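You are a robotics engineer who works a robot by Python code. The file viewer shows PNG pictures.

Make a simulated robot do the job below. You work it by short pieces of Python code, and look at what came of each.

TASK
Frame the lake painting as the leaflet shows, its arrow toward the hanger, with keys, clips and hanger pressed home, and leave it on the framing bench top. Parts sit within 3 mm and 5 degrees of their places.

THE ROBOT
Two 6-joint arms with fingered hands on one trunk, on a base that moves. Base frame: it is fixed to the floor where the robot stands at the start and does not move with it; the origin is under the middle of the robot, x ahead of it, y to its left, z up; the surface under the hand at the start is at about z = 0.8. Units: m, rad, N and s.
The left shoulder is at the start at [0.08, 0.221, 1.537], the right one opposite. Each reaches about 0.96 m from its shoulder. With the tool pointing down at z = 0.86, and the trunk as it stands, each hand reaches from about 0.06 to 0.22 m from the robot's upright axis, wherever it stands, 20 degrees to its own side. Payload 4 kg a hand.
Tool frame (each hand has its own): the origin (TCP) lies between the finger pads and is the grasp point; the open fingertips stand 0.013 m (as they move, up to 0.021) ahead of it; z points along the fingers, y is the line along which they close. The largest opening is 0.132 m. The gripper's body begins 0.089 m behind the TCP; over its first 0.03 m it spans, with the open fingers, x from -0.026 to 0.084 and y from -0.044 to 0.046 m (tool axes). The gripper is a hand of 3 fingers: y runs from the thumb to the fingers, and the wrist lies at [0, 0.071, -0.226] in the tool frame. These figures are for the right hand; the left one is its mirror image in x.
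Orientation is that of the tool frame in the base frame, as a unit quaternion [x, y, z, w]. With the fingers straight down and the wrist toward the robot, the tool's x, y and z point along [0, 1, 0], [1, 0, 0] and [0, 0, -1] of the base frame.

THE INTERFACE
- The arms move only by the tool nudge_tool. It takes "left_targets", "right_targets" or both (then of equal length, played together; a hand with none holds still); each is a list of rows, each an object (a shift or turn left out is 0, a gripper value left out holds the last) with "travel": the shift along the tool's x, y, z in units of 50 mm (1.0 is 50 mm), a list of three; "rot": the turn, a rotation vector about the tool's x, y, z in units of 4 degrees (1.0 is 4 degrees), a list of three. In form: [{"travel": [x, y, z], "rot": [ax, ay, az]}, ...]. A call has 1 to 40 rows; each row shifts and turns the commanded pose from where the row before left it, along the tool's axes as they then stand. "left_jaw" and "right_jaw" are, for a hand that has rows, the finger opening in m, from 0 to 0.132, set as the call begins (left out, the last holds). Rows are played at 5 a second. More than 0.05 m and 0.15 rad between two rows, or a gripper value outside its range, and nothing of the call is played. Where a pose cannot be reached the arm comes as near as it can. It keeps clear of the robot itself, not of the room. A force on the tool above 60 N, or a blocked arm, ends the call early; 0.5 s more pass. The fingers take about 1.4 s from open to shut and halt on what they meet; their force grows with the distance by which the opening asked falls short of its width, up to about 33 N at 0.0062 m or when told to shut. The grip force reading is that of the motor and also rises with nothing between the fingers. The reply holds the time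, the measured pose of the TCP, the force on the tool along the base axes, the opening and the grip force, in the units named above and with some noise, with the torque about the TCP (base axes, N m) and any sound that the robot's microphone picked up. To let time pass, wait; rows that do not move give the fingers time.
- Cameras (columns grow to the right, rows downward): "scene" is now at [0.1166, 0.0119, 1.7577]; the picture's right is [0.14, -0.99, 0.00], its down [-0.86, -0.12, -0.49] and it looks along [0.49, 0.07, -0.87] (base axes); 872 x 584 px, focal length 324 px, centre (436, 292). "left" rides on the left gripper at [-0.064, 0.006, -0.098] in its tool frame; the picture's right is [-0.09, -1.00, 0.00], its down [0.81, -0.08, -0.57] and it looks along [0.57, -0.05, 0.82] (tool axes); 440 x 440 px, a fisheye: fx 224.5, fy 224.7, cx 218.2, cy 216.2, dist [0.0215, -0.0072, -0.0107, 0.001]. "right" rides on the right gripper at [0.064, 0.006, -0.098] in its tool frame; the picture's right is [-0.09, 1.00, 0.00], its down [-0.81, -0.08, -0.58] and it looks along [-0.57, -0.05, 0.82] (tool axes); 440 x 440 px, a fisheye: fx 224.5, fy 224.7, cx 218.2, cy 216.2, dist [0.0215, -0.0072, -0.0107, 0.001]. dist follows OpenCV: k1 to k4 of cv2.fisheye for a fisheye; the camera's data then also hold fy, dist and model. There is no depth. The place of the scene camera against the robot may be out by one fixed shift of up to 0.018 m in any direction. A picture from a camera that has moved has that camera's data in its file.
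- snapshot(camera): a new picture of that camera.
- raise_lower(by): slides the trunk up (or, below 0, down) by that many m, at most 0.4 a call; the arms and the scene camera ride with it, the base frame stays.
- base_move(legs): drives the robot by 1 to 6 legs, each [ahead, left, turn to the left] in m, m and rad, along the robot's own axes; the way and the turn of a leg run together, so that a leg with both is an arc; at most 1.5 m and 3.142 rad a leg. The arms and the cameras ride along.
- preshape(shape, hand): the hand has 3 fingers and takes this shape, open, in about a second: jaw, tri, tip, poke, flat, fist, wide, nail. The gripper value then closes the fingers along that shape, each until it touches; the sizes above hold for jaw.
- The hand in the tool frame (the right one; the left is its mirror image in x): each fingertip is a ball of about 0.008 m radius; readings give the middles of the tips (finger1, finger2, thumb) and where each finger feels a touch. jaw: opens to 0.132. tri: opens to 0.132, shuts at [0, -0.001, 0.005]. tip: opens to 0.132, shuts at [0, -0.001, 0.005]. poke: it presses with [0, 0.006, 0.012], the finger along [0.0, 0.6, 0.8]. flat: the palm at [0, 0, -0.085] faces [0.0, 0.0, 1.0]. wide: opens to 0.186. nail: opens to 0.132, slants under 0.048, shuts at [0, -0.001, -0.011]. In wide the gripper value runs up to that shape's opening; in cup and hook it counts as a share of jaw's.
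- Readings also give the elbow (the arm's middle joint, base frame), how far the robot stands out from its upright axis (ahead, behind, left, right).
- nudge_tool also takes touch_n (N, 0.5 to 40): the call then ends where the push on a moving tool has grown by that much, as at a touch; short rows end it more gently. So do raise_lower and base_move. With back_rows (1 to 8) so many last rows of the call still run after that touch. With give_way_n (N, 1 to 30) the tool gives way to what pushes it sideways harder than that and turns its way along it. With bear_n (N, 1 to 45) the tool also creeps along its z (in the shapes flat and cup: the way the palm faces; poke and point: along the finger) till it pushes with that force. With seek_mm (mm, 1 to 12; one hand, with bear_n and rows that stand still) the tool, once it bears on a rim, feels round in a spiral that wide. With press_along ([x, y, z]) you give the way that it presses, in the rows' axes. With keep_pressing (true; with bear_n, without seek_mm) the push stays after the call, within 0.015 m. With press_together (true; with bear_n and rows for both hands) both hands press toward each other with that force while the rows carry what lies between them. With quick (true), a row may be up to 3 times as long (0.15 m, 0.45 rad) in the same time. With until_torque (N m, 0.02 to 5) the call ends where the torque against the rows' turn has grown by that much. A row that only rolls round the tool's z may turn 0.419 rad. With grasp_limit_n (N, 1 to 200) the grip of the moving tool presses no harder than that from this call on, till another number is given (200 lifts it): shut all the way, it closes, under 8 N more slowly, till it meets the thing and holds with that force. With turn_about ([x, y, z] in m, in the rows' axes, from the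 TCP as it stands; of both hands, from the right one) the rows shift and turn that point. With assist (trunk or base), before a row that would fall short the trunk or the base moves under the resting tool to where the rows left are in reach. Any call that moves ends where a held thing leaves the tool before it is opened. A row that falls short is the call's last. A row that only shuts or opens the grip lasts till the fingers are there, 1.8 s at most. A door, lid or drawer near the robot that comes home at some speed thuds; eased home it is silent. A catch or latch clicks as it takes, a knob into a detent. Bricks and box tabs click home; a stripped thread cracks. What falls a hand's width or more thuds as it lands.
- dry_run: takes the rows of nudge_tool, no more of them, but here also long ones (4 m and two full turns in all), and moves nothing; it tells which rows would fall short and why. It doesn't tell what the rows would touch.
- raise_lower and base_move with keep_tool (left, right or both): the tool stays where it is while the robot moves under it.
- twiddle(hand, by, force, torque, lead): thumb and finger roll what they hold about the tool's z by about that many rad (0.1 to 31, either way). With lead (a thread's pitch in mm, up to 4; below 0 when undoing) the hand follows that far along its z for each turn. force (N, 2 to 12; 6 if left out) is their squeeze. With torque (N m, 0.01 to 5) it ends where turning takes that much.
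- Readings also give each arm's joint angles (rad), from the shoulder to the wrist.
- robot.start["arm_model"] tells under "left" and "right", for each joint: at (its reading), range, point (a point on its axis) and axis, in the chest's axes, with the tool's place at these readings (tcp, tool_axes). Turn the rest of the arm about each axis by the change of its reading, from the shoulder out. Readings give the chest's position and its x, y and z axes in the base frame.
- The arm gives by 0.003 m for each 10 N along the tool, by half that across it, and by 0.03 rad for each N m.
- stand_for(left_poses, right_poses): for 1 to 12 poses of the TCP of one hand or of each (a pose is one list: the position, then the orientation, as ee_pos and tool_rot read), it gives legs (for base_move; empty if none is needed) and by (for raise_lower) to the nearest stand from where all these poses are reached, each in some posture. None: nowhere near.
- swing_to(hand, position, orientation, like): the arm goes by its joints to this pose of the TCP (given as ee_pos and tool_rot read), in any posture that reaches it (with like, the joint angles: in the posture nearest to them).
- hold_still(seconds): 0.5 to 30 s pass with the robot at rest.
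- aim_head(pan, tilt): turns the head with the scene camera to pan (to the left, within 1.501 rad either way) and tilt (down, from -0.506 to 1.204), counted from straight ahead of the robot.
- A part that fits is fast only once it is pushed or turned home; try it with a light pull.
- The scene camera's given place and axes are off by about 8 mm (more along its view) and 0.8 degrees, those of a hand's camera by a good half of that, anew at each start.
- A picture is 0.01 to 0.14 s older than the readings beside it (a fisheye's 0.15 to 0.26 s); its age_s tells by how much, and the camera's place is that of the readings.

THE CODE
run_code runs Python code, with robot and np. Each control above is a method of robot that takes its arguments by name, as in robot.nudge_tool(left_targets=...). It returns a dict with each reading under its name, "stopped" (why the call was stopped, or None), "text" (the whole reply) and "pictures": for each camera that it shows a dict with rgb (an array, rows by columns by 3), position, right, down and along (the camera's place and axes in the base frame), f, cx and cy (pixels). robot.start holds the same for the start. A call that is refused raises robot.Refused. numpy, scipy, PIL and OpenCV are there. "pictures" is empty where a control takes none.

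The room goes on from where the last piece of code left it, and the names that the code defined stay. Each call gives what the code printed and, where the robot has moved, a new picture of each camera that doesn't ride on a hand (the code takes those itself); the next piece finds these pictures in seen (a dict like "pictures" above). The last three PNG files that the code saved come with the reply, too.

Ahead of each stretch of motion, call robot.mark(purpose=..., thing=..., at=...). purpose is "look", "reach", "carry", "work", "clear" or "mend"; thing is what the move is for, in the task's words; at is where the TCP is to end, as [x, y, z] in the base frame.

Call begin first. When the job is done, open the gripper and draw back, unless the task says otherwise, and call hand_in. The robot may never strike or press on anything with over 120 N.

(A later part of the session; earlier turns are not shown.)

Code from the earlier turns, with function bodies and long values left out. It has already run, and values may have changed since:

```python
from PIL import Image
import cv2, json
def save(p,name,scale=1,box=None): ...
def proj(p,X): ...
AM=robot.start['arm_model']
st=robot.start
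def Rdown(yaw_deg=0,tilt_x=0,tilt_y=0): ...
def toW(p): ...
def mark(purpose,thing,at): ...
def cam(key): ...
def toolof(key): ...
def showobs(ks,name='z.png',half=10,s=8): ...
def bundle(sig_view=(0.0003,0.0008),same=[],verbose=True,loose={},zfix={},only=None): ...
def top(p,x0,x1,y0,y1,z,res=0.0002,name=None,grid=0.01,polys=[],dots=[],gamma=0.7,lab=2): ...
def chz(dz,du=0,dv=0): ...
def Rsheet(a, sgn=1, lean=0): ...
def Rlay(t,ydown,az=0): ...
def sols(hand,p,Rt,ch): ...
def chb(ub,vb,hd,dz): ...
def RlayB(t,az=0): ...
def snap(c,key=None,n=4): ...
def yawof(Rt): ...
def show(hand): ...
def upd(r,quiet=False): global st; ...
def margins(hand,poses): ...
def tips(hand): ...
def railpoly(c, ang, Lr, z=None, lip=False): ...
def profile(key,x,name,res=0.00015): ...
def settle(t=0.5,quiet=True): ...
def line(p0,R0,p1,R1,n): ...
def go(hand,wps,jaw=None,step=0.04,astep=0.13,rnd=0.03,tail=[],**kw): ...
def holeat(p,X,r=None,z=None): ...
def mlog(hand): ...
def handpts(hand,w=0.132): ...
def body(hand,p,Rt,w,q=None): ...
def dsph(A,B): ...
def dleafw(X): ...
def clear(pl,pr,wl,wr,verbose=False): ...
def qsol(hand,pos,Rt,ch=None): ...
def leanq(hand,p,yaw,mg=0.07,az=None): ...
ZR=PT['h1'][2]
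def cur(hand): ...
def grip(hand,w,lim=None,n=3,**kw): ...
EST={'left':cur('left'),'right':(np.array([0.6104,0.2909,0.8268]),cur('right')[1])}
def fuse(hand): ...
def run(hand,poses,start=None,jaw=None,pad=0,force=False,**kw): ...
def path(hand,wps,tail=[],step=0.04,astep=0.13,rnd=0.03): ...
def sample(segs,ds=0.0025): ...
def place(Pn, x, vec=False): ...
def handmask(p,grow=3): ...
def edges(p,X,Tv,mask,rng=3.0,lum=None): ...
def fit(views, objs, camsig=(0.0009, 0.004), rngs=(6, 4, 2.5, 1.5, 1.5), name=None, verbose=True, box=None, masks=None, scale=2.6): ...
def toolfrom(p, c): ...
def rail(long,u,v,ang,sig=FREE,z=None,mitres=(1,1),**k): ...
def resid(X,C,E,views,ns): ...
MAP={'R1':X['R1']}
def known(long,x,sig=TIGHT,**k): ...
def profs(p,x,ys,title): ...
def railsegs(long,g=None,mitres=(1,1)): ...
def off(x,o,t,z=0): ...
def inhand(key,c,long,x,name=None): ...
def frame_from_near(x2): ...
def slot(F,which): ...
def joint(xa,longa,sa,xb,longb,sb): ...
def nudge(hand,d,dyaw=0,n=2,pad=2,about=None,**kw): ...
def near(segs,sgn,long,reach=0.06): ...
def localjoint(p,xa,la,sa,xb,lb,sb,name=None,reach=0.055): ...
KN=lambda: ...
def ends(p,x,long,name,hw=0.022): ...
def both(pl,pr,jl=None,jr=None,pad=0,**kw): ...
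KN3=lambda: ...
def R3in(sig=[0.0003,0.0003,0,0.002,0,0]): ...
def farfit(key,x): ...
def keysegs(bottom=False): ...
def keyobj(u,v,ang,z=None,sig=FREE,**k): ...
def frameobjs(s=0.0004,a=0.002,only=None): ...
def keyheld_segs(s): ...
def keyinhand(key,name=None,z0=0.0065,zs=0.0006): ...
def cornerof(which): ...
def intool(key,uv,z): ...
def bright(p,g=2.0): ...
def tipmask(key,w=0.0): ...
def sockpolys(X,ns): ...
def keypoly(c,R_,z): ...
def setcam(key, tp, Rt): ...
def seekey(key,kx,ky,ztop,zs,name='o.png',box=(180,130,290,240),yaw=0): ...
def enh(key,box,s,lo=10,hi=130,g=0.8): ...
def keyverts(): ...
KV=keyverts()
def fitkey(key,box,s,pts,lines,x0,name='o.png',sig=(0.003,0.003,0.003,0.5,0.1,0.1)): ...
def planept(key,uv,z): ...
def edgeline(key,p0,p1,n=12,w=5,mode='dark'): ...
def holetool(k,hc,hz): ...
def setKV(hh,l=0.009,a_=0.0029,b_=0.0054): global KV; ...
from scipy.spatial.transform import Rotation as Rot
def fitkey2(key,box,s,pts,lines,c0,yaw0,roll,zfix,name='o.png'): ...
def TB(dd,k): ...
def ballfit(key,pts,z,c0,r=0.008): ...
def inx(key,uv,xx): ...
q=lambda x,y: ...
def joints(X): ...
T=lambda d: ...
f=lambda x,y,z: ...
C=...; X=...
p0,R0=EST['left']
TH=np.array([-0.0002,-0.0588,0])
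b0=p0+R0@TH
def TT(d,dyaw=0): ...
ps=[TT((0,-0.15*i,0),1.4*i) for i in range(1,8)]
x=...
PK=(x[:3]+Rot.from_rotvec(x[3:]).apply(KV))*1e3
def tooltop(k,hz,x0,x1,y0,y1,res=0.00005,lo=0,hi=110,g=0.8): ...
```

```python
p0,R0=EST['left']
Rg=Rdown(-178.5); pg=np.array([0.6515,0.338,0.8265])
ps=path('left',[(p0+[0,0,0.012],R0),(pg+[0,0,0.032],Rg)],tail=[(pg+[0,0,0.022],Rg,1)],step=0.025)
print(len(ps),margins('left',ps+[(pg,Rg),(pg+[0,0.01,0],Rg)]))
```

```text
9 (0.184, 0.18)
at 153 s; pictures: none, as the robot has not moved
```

```python
mark('mend','long rail',pg)
r=run('left',[(p0+[0,0,0.004],R0),(p0+[0,0,0.016],R0)],pad=0)
ps=path('left',[(pg+[0,0,0.034],Rg)],tail=[(pg+[0,0,0.022],Rg,1)],step=0.02)
r=run('left',ps,jaw=0.042,pad=3)
p=snap('left','L48',12)
X,C,E=fit(['L48'],frameobjs(0.001,0.01),camsig=(0.001,0.002),name='f.png'); joints(X); print(toolfrom(C['L48'],'L')[0])
top(C['L48'],0.62,0.68,0.38,0.44,ZR,res=0.00007,name='o.png',grid=0.005,gamma=0.55)
```

```text
t 153.4 stopped None rows 2 margin 0.625
left pos [0.6164 0.3607 0.8587] yaw -124.62 z [-0.0059 -0.0042 -1.    ] F [0.4 0.5 0.3] T [ 0.01  0.01 -0.03] w 0.0984 g 0.2 q [-0.32 -0.01  1.57 -0.67 -1.38 -1.79]
   fused [0.6165 0.3611 0.8589] err mm [-0.9 -0.8 -2.6] deg [-0.44  0.48  0.02]
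t 155.9 stopped None rows 12 margin 0.19
left pos [0.6526 0.3374 0.8471] yaw -178.57 z [ 0.0043  0.0012 -1.    ] F [-0.8 -0.1 -0.4] T [ 0.01 -0.01 -0.01] w 0.0423 g 0.1 q [-0.23 -0.02  1.54 -0.22 -0.85 -2.79]
   fused [0.6526 0.3374 0.8471] err mm [ 1.1 -0.6 -1.4] deg [ 0.05 -0.11 -0.02]
 cam L48 d mm [-0.53  0.87 -2.45] deg [ 0.07 -0.05 -0.06]
  R1 [0.5725 0.2051 0.8238] yaw -90.37  n 95 mad 0.33
  R2 [0.4921 0.3121 0.8238] yaw 180.71  n 89 mad 0.10
  R3 [0.5676 0.4145 0.8238] yaw 88.17  n 98 mad 0.19
  R4 [0.6529 0.3071 0.8238] yaw 1.12  n 193 mad 0.36
NL [0.4902 0.4161] d [-2.98  0.15] gap -2.07 slide -2.24 ang -2.54
NR [0.4939 0.2073] d [-0.69 -1.77] gap 0.78 slide -1.75 ang -1.08
FR [0.6528 0.2043] d [ 2.71 -2.15] gap 0.33 slide -3.43 ang 1.49
FL [0.6483 0.4111] d [ 3.59 -0.07] gap 2.64 slide -2.57 ang 2.95
[0.6521 0.3384 0.8447]
at 156 s; pictures: scene, f.png, o.png
```

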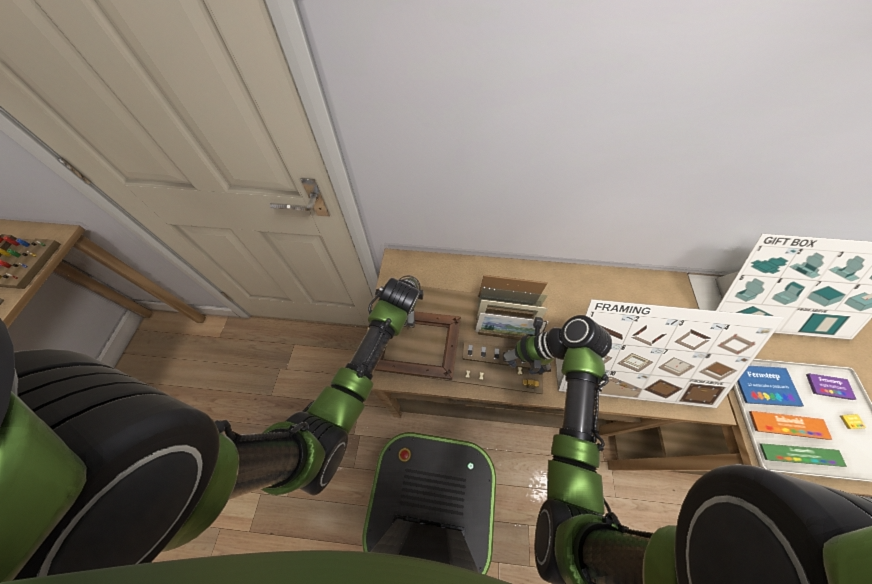

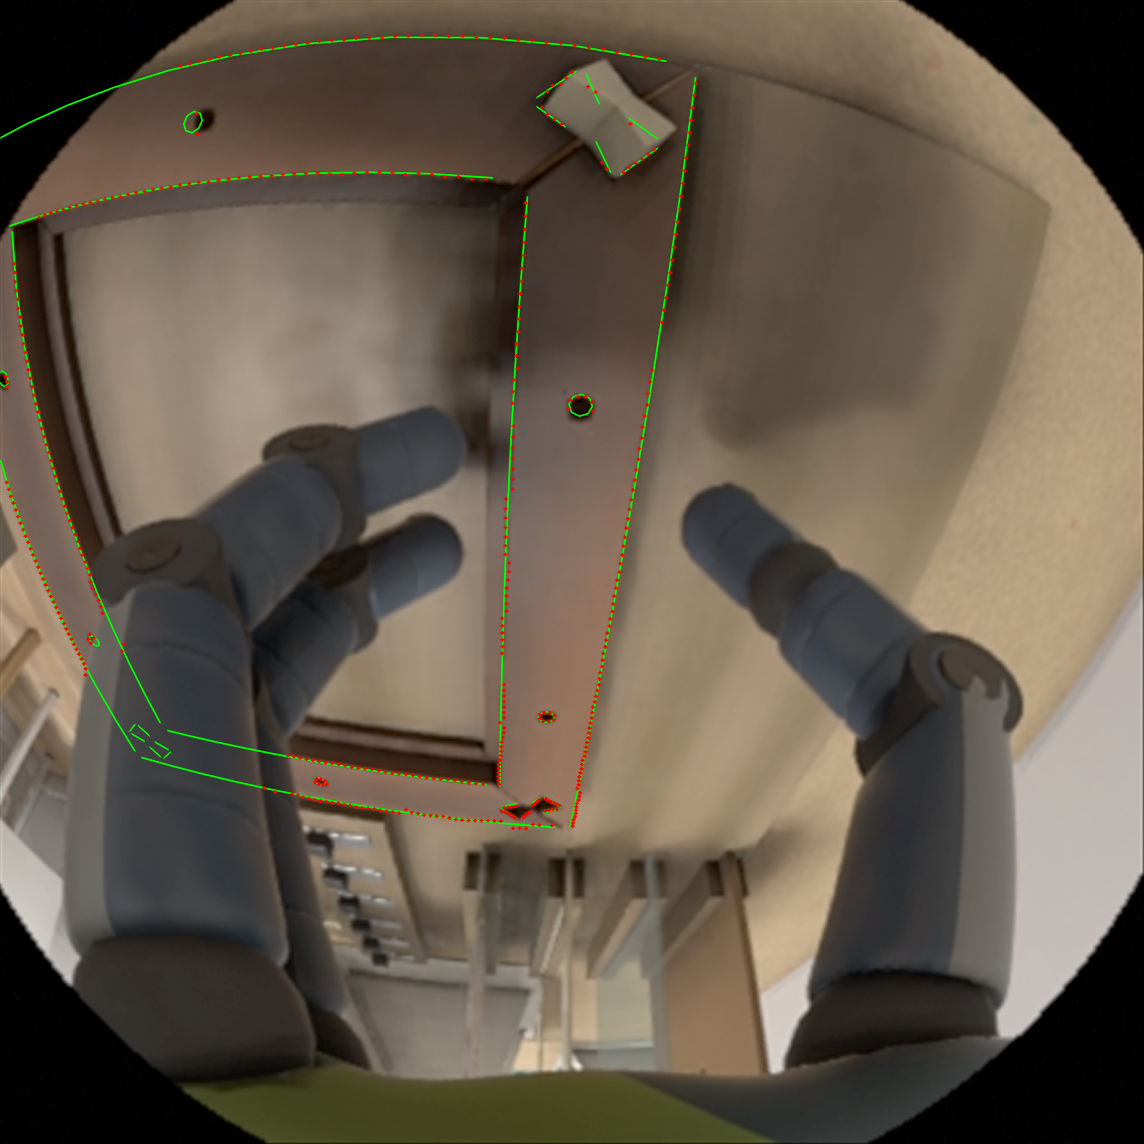

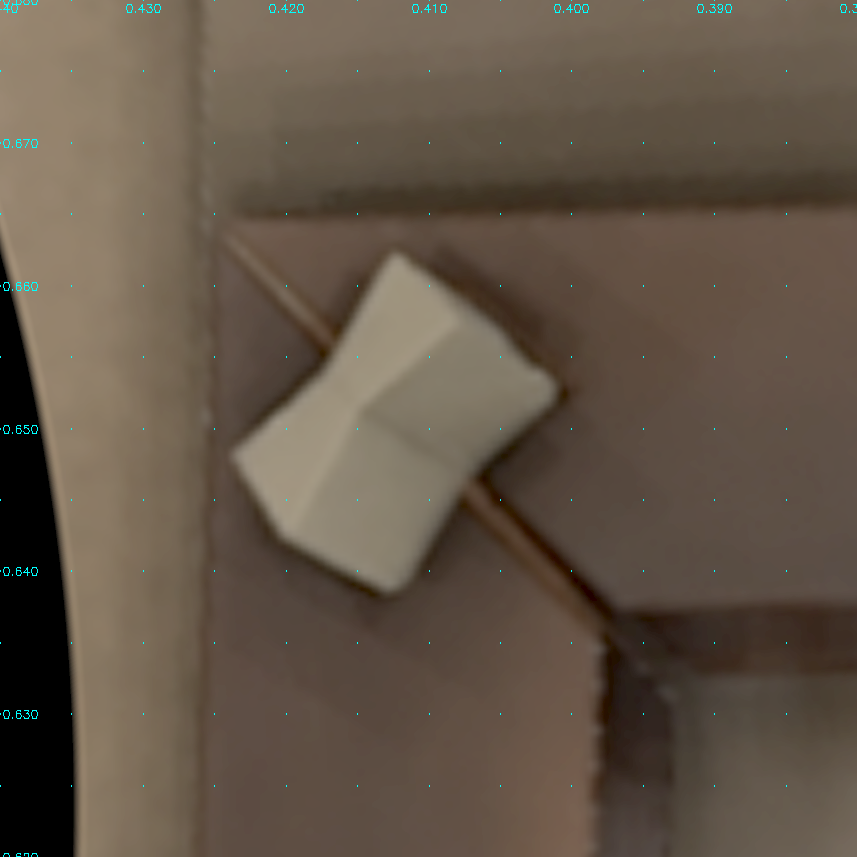

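```python
for k_ in ('R1','R2','R4'): MAP[k_]=np.array(X[k_])
MAP['R3'][:2]=[0.5690,0.4146]; MAP['R3'][3]=np.radians(88.1)
EST['left']=(np.array([0.6521,0.3384,0.8468]),EST['left'][1])
r=nudge('left',(-1.1,0,-20.3),n=3,pad=1)
r=grip('left',0.02,lim=8,n=4)
p0,R0=EST['left']
ps=[(p0+np.array(d)*1e-3,R0) for d in [(-0.5,0.6,0),(-0.7,1.8,0),(-0.7,3.4,0),(-0.7,5,0),(-0.7,6.5,0)]]
r=run('left',ps,pad=3)
p=snap('left','L49',12)
o=frameobjs(0.001,0.01); o['R4']['x'][1]+=0.0065; o['R4']['x'][0]-=0.0007; o['R3']['x'][1]+=0.002; o['R3']['x'][3]+=np.radians(2.5)
KM=lambda k,c,r=16:handmask(cam(k))|(np.hypot(*(np.mgrid[:440,:440]-proj(cam(k),np.array(c))[::-1,None,None]))<r)
X,C,E=fit(['L49'],o,camsig=(0.001,0.002),name='f.png',masks={'L49':KM('L49',[0.650,0.418,0.828],30)}); joints(X); print(toolfrom(C['L49'],'L')[0])
top(C['L49'],0.62,0.68,0.385,0.445,ZR,res=0.00007,name='o.png',grid=0.005,gamma=0.55)
```

```text
t 157.0 stopped None rows 4 margin 0.207
left pos [0.6516 0.3367 0.827 ] yaw -178.57 z [ 0.0043  0.0012 -1.    ] F [-0.  -0.2  0.2] T [-0.01  0.04  0.05] w 0.0423 g 0.0 q [-0.24 -0.01  1.48 -0.24 -0.8  -2.77]
   fused [0.6511 0.3373 0.8271] err mm [ 0.1 -1.1  0.6] deg [ 0.03 -0.07 -0.01]
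t 158.8 stopped None
  | left_touch: [[-0.0131, 0.0186, 0.01], [0.0094, 0.0172, 0.0093], [-0.0004, -0.0137, 0.0031]]
left pos [0.6516 0.3364 0.8275] yaw -178.57 z [ 0.0043  0.0012 -1.    ] F [0.8 0.1 0. ] T [-0.02  0.02  0.02] w 0.0276 g 8.2 q [-0.24 -0.01  1.48 -0.24 -0.8  -2.77]
   tips [[-0.0118, 0.021, 0.0047], [0.0122, 0.0207, 0.0051], [-0.0001, -0.0201, 0.0027]]
t 160.5 stopped None rows 8 margin 0.199
  | left_touch: [[-0.0111, 0.0185, 0.0108], [0.0072, 0.0176, 0.0102], [-0.0002, -0.0123, 0.0026]]
left pos [0.6492 0.343  0.8268] yaw -178.57 z [ 0.0015  0.0013 -1.    ] F [ 0.4 -0.1  2.5] T [-0.    0.06 -0.01] w 0.0276 g 7.6 q [-0.22 -0.01  1.48 -0.22 -0.79 -2.79]
   fused [0.6499 0.3439 0.8267] err mm [-0.4 -0.9  0.1] deg [0.03 0.17 0.01]
 cam L49 d mm [-0.5  -0.74 -2.62] deg [-0.11  0.07  0.06]
  R1 [0.5722 0.2056 0.8238] yaw -90.46  n 75 mad 0.37
  R2 [0.4936 0.3124 0.8238] yaw 180.72  n 71 mad 0.08
  R3 [0.5701 0.417  0.8238] yaw 90.42  n 80 mad 0.21
  R4 [0.6505 0.313  0.8238] yaw 1.27  n 163 mad 0.28
NL [0.4922 0.416 ] d [-2.   -0.73] gap -1.92 slide -0.92 ang -0.3
NR [0.4945 0.2078] d [-2.44 -1.42] gap -0.7 slide -2.73 ang -1.17
FR [0.6515 0.2075] d [0.84 3.26] gap 2.93 slide 1.73 ang 1.72
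FL [0.6482 0.4168] d [-1.6   0.12] gap -1.24 slide 1.04 ang 0.85
[0.65   0.3439 0.8241]
at 161 s; pictures: scene, f.png, o.png
```

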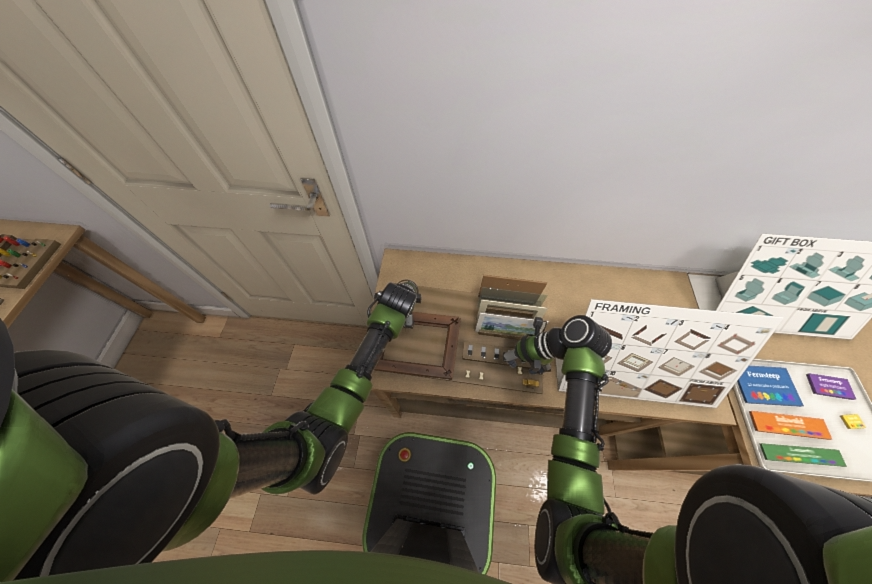

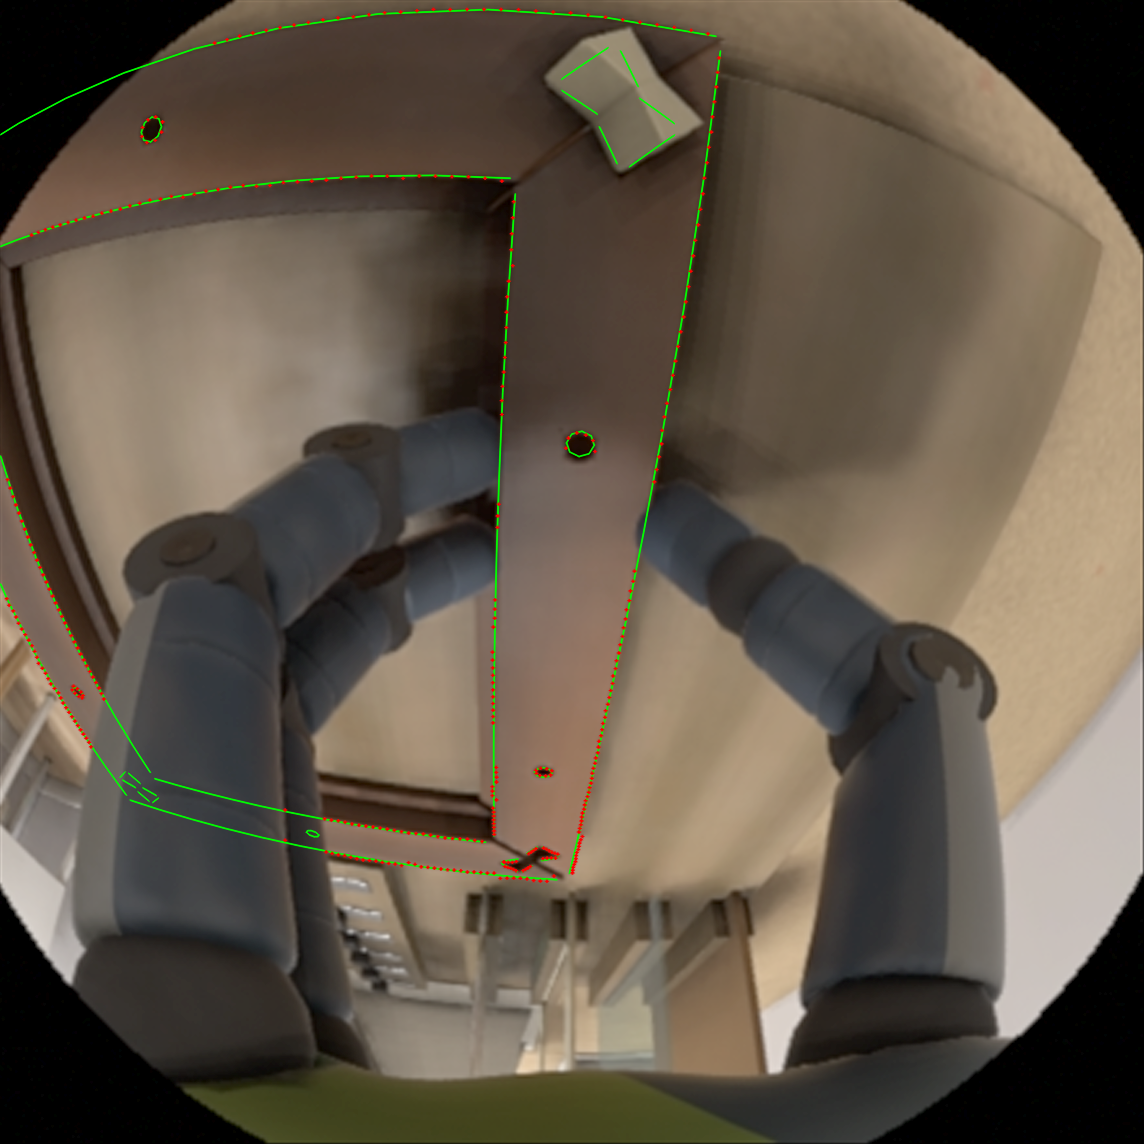

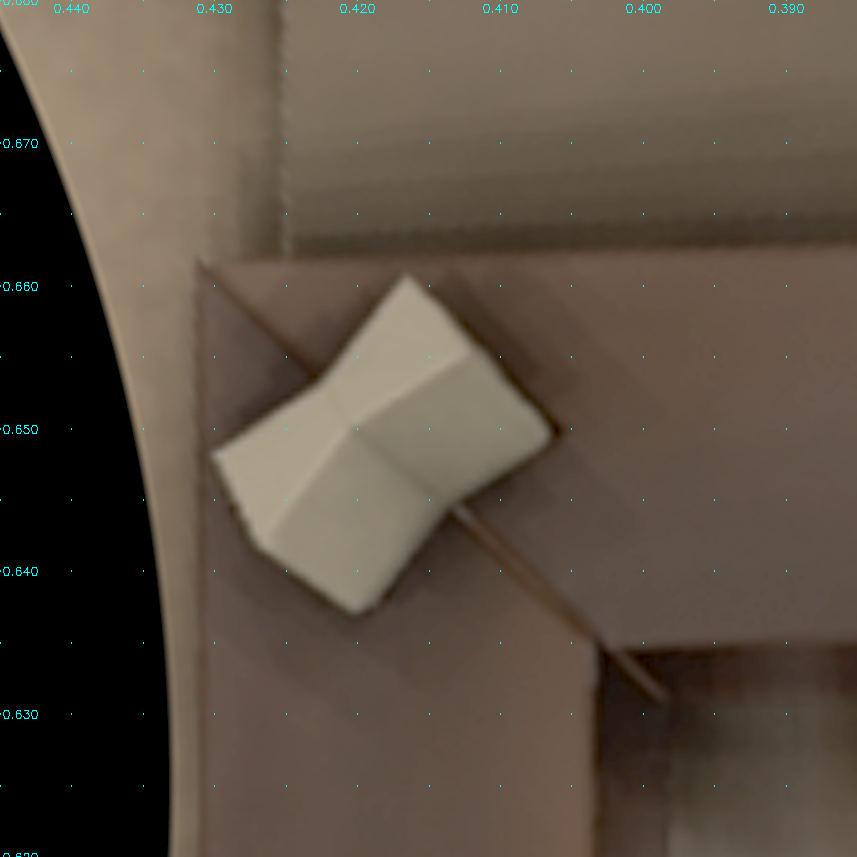

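```python
r=nudge('left',(0,1.0,0.2),dyaw=-0.5,n=2,pad=3,about=(0.648,0.417))
p=snap('left','L50',12)
for k_ in X: MAP[k_]=np.array(X[k_])
o=frameobjs(0.001,0.01); o['R4']['x'][1]+=0.001; o['R4']['x'][0]-=0.0007
X,C,E=fit(['L50'],o,camsig=(0.001,0.002),masks={'L50':KM('L50',[0.650,0.418,0.828],30)}); joints(X); print(toolfrom(C['L50'],'L')[0])
top(C['L50'],0.62,0.68,0.385,0.445,ZR,res=0.00007,name='o.png',grid=0.005,gamma=0.55)
```

```text
Traceback (most recent call last):
  File "code49", line 4, in nudge
    return run(hand,line(p,Rt,c+Rz@(p-c)+np.array(d)*1e-3,Rz@Rt,n),pad=pad,**kw)
  File "code39", line 7, in run
    m,j=margins(hand,poses)
        ~~~~~~~^^^^^^^^^^^^
  File "code27", line 26, in margins
    o=aik(hand,p,Rt)
  File "code11", line 14, in aik
    c,C=ch or chest(); k=KM[hand]; A,Pp,at=k['A'],k['P'],k['at']
                         ~~^^^^^^
TypeError: 'function' object is not subscriptable
at 161 s; pictures: none, as the robot has not moved
```

```python
keymask=KM
KM={}
for hnd in('left','right'):
    m_=AM[hnd]; A_=[np.array(a)/max(np.linalg.norm(a),1e-9) for a in m_['axis']]; Pp_=[np.array(p) for p in m_['point']]
    R0_=Rot.from_matrix(np.array(m_['tool_axes']).T).as_matrix()
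    KM[hnd]=dict(A=A_,P=Pp_,R0=R0_,w=R0_.T@(Pp_[5]-np.array(m_['tcp'])),at=np.array(m_['at']),rg=np.array(m_['range']))
print(margins('left',[EST['left']]),margins('right',[EST['right']]))
r=nudge('left',(0,1.0,0.2),dyaw=-0.5,n=2,pad=3,about=(0.648,0.417))
p=snap('left','L50',12)
for k_ in X: MAP[k_]=np.array(X[k_])
o=frameobjs(0.001,0.01); o['R4']['x'][1]+=0.001; o['R4']['x'][0]-=0.0007
X,C,E=fit(['L50'],o,camsig=(0.001,0.002),masks={'L50':keymask('L50',[0.650,0.418,0.828],30)}); joints(X); print(toolfrom(C['L50'],'L')[0])
top(C['L50'],0.62,0.68,0.385,0.445,ZR,res=0.00007,name='o.png',grid=0.005,gamma=0.55)
```

```text
(0.198, 0.02) (0.3, 0.01)
t 161.6 stopped None rows 5 margin 0.18
  | left_touch: [[-0.0121, 0.018, 0.0111], [0.0123, 0.0146, 0.0034], [0.0001, -0.0129, 0.0027]]
left pos [0.6493 0.3449 0.8259] yaw -179.06 z [-0.0013  0.0015 -1.    ] F [ 0.4 -0.3 -0.4] T [ 0.02 -0.02  0.02] w 0.0275 g 7.8 q [-0.22 -0.02  1.48 -0.21 -0.79 -2.81]
   fused [0.6497 0.3456 0.8263] err mm [ 0.1 -0.1 -0.5] deg [-0.06  0.11  0.06]
 cam L50 d mm [-0.6  -1.09 -2.65] deg [-0.06  0.07  0.03]
  R1 [0.5723 0.2059 0.8238] yaw -90.73  n 79 mad 0.33
  R2 [0.4941 0.3126 0.8238] yaw 180.69  n 71 mad 0.04
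  R3 [0.5703 0.4173 0.8238] yaw 90.70  n 84 mad 0.25
  R4 [0.6496 0.3144 0.8238] yaw 0.76  n 164 mad 0.29
NL [0.4925 0.416 ] d [-2.27 -1.08] gap -2.36 slide -0.87 ang 0.0
NR [0.4948 0.2083] d [-2.75 -0.98] gap -1.22 slide -2.62 ang -1.42
FR [0.6507 0.2081] d [-1.05  4.74] gap 2.67 slide 4.13 ang 1.49
FL [0.6483 0.4178] d [-1.79  0.92] gap -1.92 slide 0.59 ang 0.07
[0.6494 0.3452 0.8241]
at 162 s; pictures: scene, o.png
```

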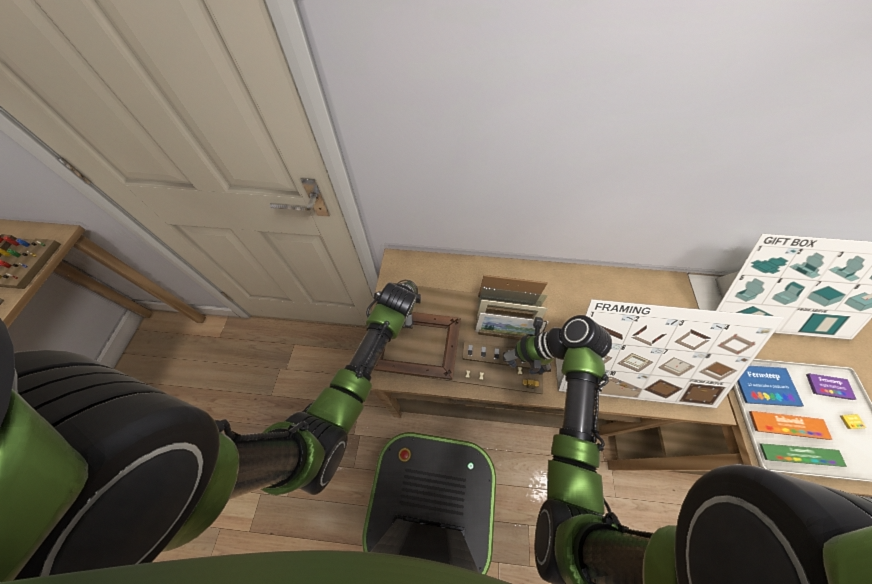

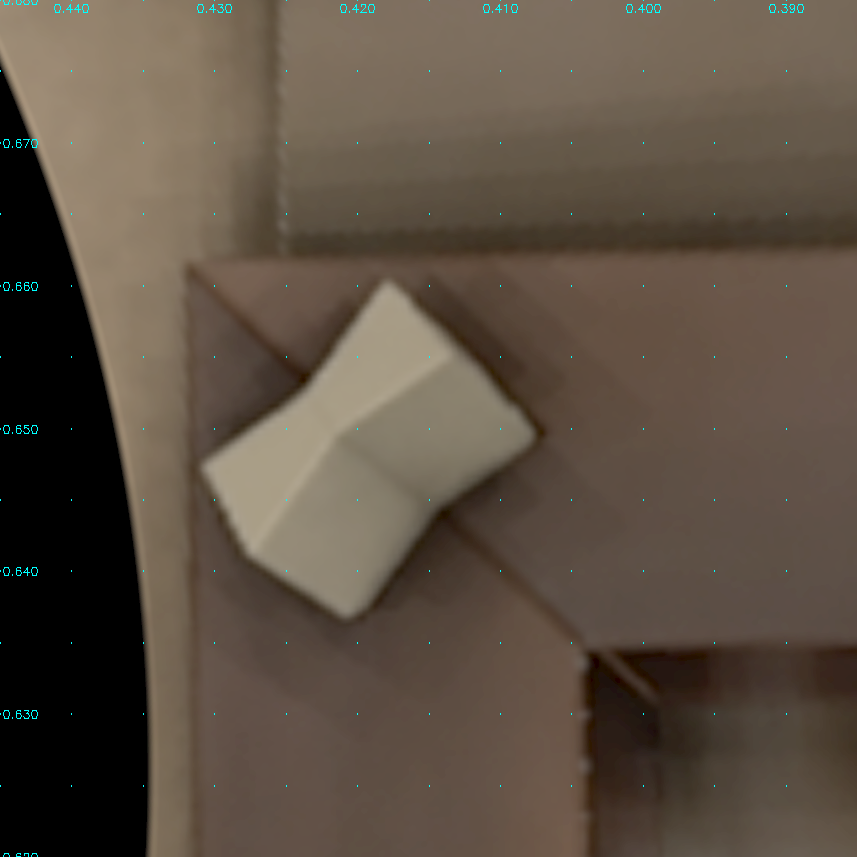

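```python
for k_ in X: MAP[k_]=np.array(X[k_])
r=grip('left',0.042,n=2)
p0,R0=EST['left']; R1=Rdown(-134.3); F100=np.array([-0.0007,0.0577,0]); p1=np.array([0.648,0.4178,0.856])-R1@F100; p1[2]=0.856
mark('mend','key',p1-[0.004,0.004,0.012])
r=run('left',[(p0+[0,0,0.012],R0),(p0+[0,0,0.030],R0)],pad=0)
ps=path('left',[(p1+[0,0,0.008],R1)],tail=[(p1,R1,1)],step=0.025)
r=run('left',ps,jaw=0.10,pad=3)
p=snap('left','L51',12)
Image.fromarray(enh('L51',(85,140,175,230),12,0,130)).save('o.png'); save(cam('L51'),'L51.png',2.5)
```

```text
t 163.0 stopped None
left pos [0.6494 0.3447 0.8261] yaw -179.06 z [-0.0015 -0.0013 -1.    ] F [-0.7  0.8  0.4] T [-0.01 -0.03  0.03] w 0.0421 g 0.0 q [-0.22 -0.02  1.48 -0.21 -0.8  -2.81]
   tips [[-0.0115, 0.0295, 0.0049], [0.0121, 0.0281, 0.0052], [-0.0003, -0.0301, 0.0038]]
t 163.9 stopped None rows 2 margin 0.157
left pos [0.6474 0.3454 0.857 ] yaw -179.06 z [ 0.  0. -1.] F [-0.2  0.6 -0.3] T [-0.05 -0.   -0.01] w 0.0421 g 0.1 q [-0.22 -0.04  1.59 -0.2  -0.88 -2.84]
   fused [0.6481 0.3459 0.8573] err mm [-1.6  0.2  0.5] deg [-0.01 -0.08 -0.05]
t 166.1 stopped None rows 11 margin 0.264
left pos [0.6876 0.4579 0.8552] yaw -134.16 z [-0.0001  0.0045 -1.    ] F [ 0.4 -0.3  0. ] T [-0.03  0.01 -0.04] w 0.0989 g 0.2 q [-0.04  0.11  1.42 -0.57 -1.09 -2.15]
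   fused [0.6878 0.4587 0.8556] err mm [-1.   0.1 -0.4] deg [0.19 0.04 0.15]
at 166 s; pictures: scene, o.png, L51.png
```

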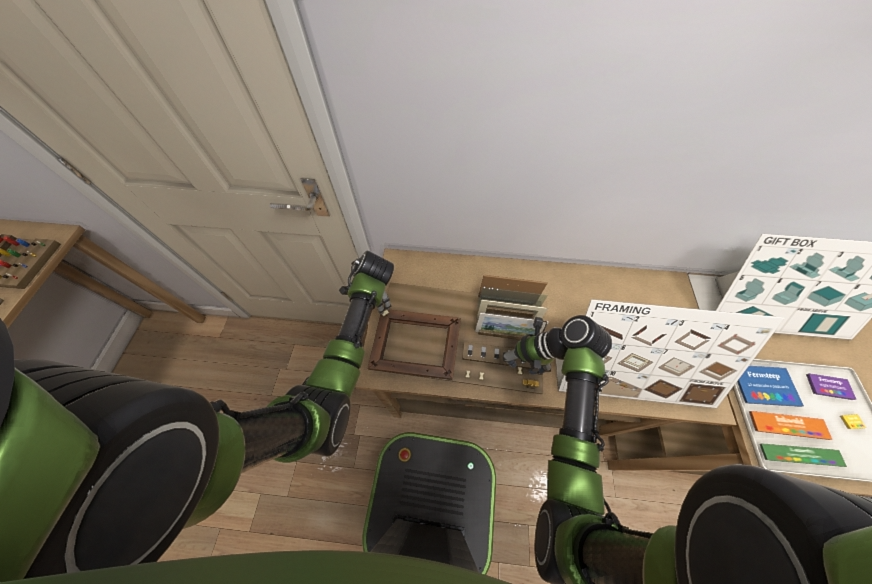

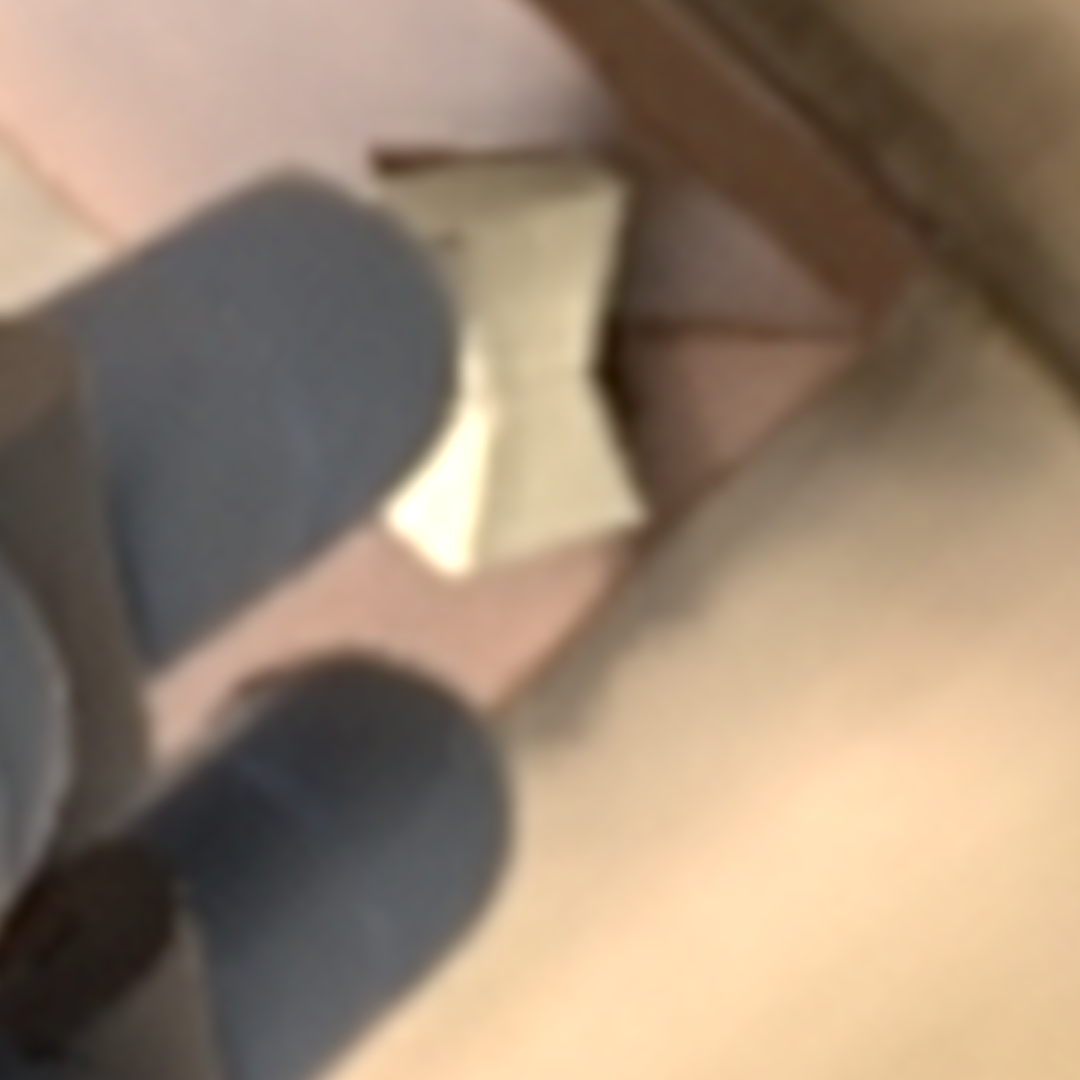

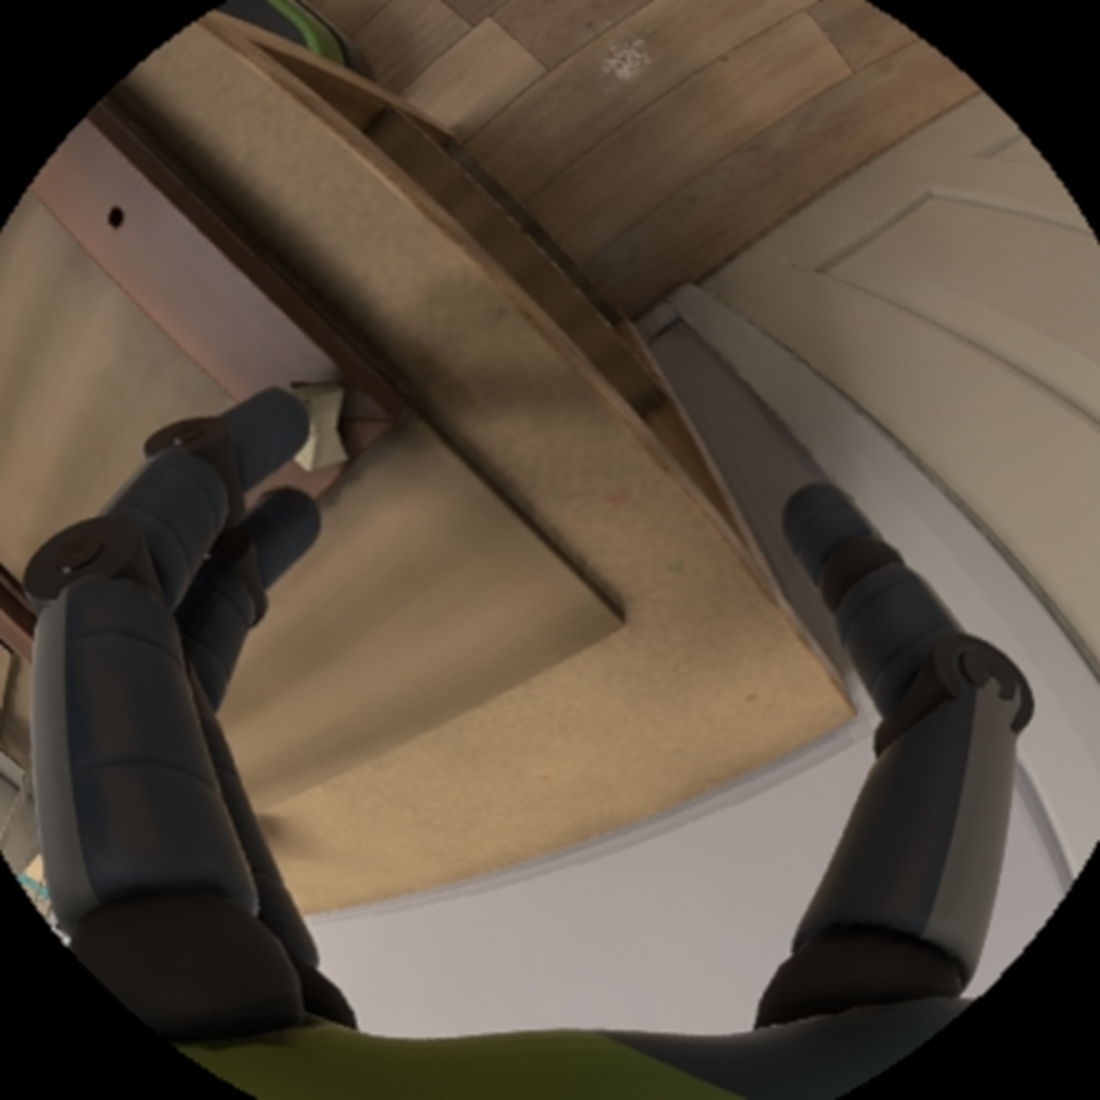

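```python
x=fitkey('L51',np.array((85,140,175,230)),12,[(3,(462,582)),(2,(648,520)),(0,(628,185)),(1,(588,378)),(4,(495,405))],[((9,3),[(385,520)]),((0,5),[(470,245)])],np.array([-0.001,0.057,0.027,-0.65,0,0]),sig=(0.003,0.003,0.0007,0.2,0.1,0.1))
PK=(x[:3]+Rot.from_rotvec(x[3:]).apply(KV))*1e3; print(PK.round(1))
q=lambda x,y:(85+x/12,140+y/12)
for z in (0.030,0.032): print([planept('L51',q(*a),z).round(1) for a in [(368,150),(610,148),(640,330),(872,340)]])
print(ballfit('L51',[q(460,350),q(440,262),q(380,203),q(438,440),q(330,175)],0.0052,(-0.012,0.057)),ballfit('L51',[q(515,810),q(495,722),q(440,672),q(480,912),q(380,650)],0.0058,(0.012,0.057)))
```

```text
centre mm [-2.6 56.7 27.3] rot deg [-48.6  -3.    1.2] sd [0.4 0.4 0.7] [2.8 2.2 1.4] res [-0.3  0.8  0.2 -0.5  0.4  0.5  0.9 -0.7 -0.9  0.6  0.3  0.8 -0.5 -0.1  0.4 -1.  -0.5  0.2]
[[-11.5  48.8  27.9]
 [ -2.3  50.9  26.3]
 [  6.9  49.6  28.6]
 [  6.9  57.1  20. ]
 [ -2.3  55.   21.6]
 [-11.5  56.3  19.3]
 [-12.1  56.3  34.5]
 [ -2.9  58.4  32.9]
 [  6.3  57.1  35.2]
 [  6.3  64.6  26.6]
 [ -2.9  62.5  28.2]
 [-12.   63.8  25.9]]
[array([-12.6,  63.8,  30. ]), array([-12.9,  50.5,  30. ]), array([-3. , 49.7, 30. ]), array([-3. , 37.4, 30. ])]
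[array([-11.8,  64.7,  32. ]), array([-12.1,  51.3,  32. ]), array([-2.1, 50.4, 32. ]), array([-2.1, 37.9, 32. ])]
(array([-12.4,  57.5]), array([ 0.01,  0.13, -0.13, -0.06,  0.02])) (array([11.1, 58.2]), array([ 0.01,  0.25, -0.05, -0.19, -0.2 ]))
at 166 s; pictures: o.png
```

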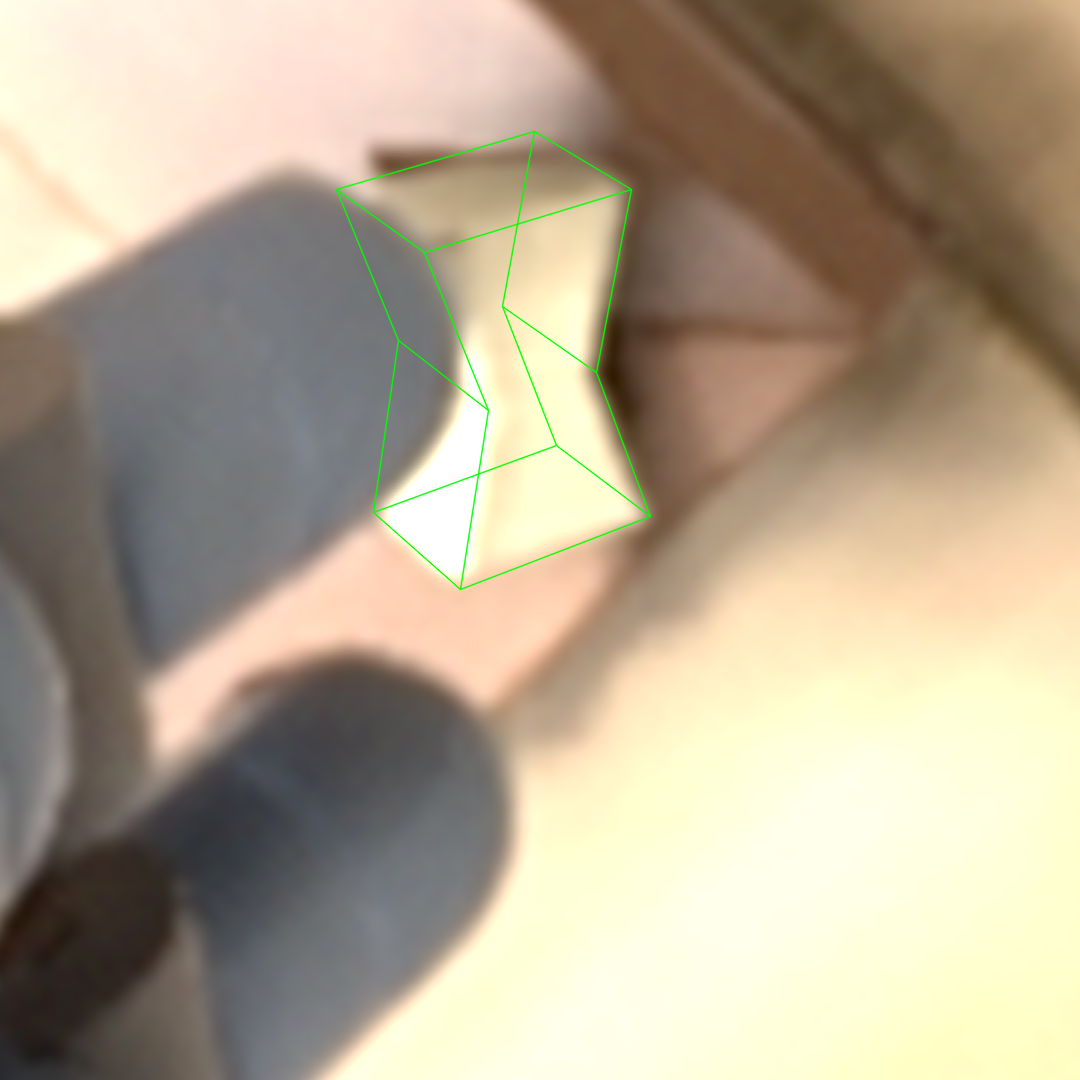

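```python
p0,R0=EST['left']; T=lambda d:(p0+R0@(np.array(d)*1e-3),R0)
r=run('left',[T((-1.2,-0.8,3)),T((-1.65,-1.15,5.0)),T((-1.65,-1.15,6.2))],pad=1)
print(st['left_wrist_force'],'touch' in r['text'])
p0,R0=EST['left']
ps=[T((0,0,0.4)),T((0,0,0.8)),T((0,0,0.8))]+[T((0,s,0.8-0.25*s)) for s in np.arange(0.75,4.6,0.75)]
r=run('left',ps,pad=2,bear_n=1.7)
p=snap('left','L52',10)
Image.fromarray(enh('L52',(85,140,175,230),12,0,150)).save('o.png'); print(st['left_mean force'])
```

```text
t 167.2 stopped None rows 4 margin 0.598
left pos [0.6873 0.4603 0.8493] yaw -134.16 z [-0.0001  0.0045 -1.    ] F [1.2 1.  0.2] T [0.   0.01 0.  ] w 0.0989 g 0.0 q [-0.03  0.11  1.4  -0.57 -1.07 -2.14]
   fused [0.6879 0.4603 0.8487] err mm [ 0.2 -0.4 -0.8] deg [ 0.03  0.   -0.03]
[1.1, 1.1, 0.2] False
t 169.7 stopped None rows 11 margin 0.595
  | left_touch: [[-0.009, 0.06, 0.0116], [0.0089, 0.06, 0.0116], -]
left pos [0.6841 0.4566 0.8478] yaw -134.30 z [ 0.0027  0.0009 -1.    ] F [ 0.3 -0.5  2.2] T [-0.08  0.06 -0.03] w 0.0992 g 0.1 q [-0.04  0.1   1.4  -0.57 -1.07 -2.13]
   fused [0.6845 0.457  0.848 ] err mm [-0.1 -0.5 -1.8] deg [-0.22 -0.15 -0.08]
[-0.19, -0.22, 1.17]
at 170 s; pictures: scene, o.png
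```

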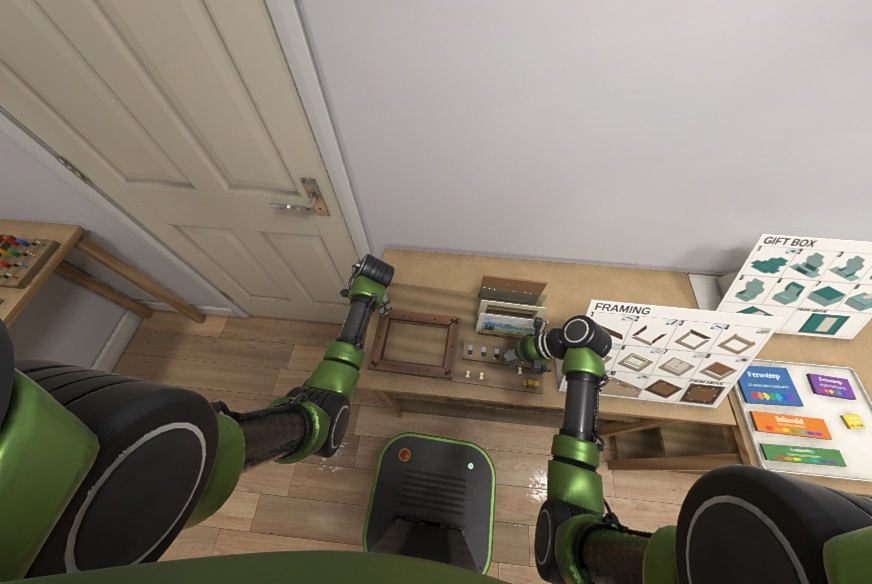

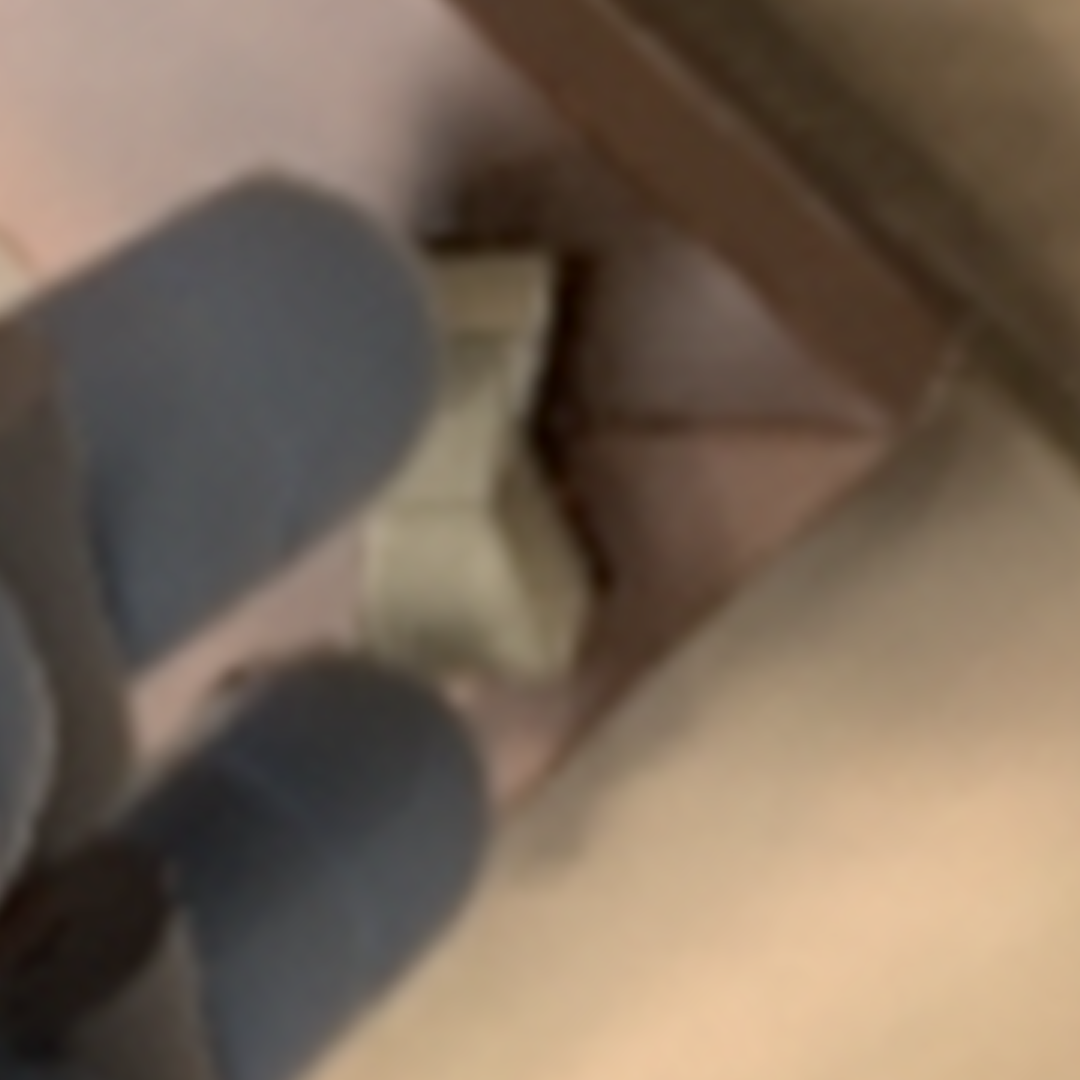

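```python
x=fitkey('L52',np.array((85,140,175,230)),12,[(2,(558,682)),(1,(495,505)),(4,(366,512)),(6,(553,254)),(7,(525,440)),(8,(592,590)),(0,(518,335))],[((6,11),[(450,258)])],np.array([-0.001,0.056,0.0175,-0.15,0,0]),sig=(0.003,0.003,0.0007,0.3,0.1,0.1))
PK=(x[:3]+Rot.from_rotvec(x[3:]).apply(KV))*1e3; print(PK.round(1))
for z in (0.0225,0.024): print([planept('L52',q(*a),z).round(1) for a in [(592,250),(570,428),(615,582),(893,435)]])
```

```text
centre mm [-0.6 56.1 18. ] rot deg [-10.6   2.6  -0.4] sd [0.4 0.3 0.7] [1.7 1.5 1.2] res [ 0.6  0.6 -0.9  1.1 -0.7  1.1  0.6 -0.4 -0.2 -1.4 -0.1  0.4  0.6 -1.2  0.1  0.1  0.   0.6 -0.1  0.5 -0.1]
[[-10.1  49.7  14.5]
 [ -0.9  52.1  13.6]
 [  8.3  49.5  13.7]
 [  8.3  60.7  11.6]
 [ -0.9  58.2  12.5]
 [-10.1  60.9  12.4]
 [ -9.6  51.5  24.3]
 [ -0.4  54.   23.4]
 [  8.8  51.3  23.5]
 [  8.8  62.5  21.4]
 [ -0.4  60.1  22.3]
 [ -9.6  62.7  22.2]]
[array([-10.5,  49.1,  22.5]), array([-1.1, 51.1, 22.5]), array([ 7.4, 49.6, 22.5]), array([-1.5, 34.6, 22.5])]
[array([-9.9, 49.6, 24. ]), array([-0.3, 51.7, 24. ]), array([ 8.3, 50.2, 24. ]), array([-0.8, 35. , 24. ])]
at 170 s; pictures: o.png
```

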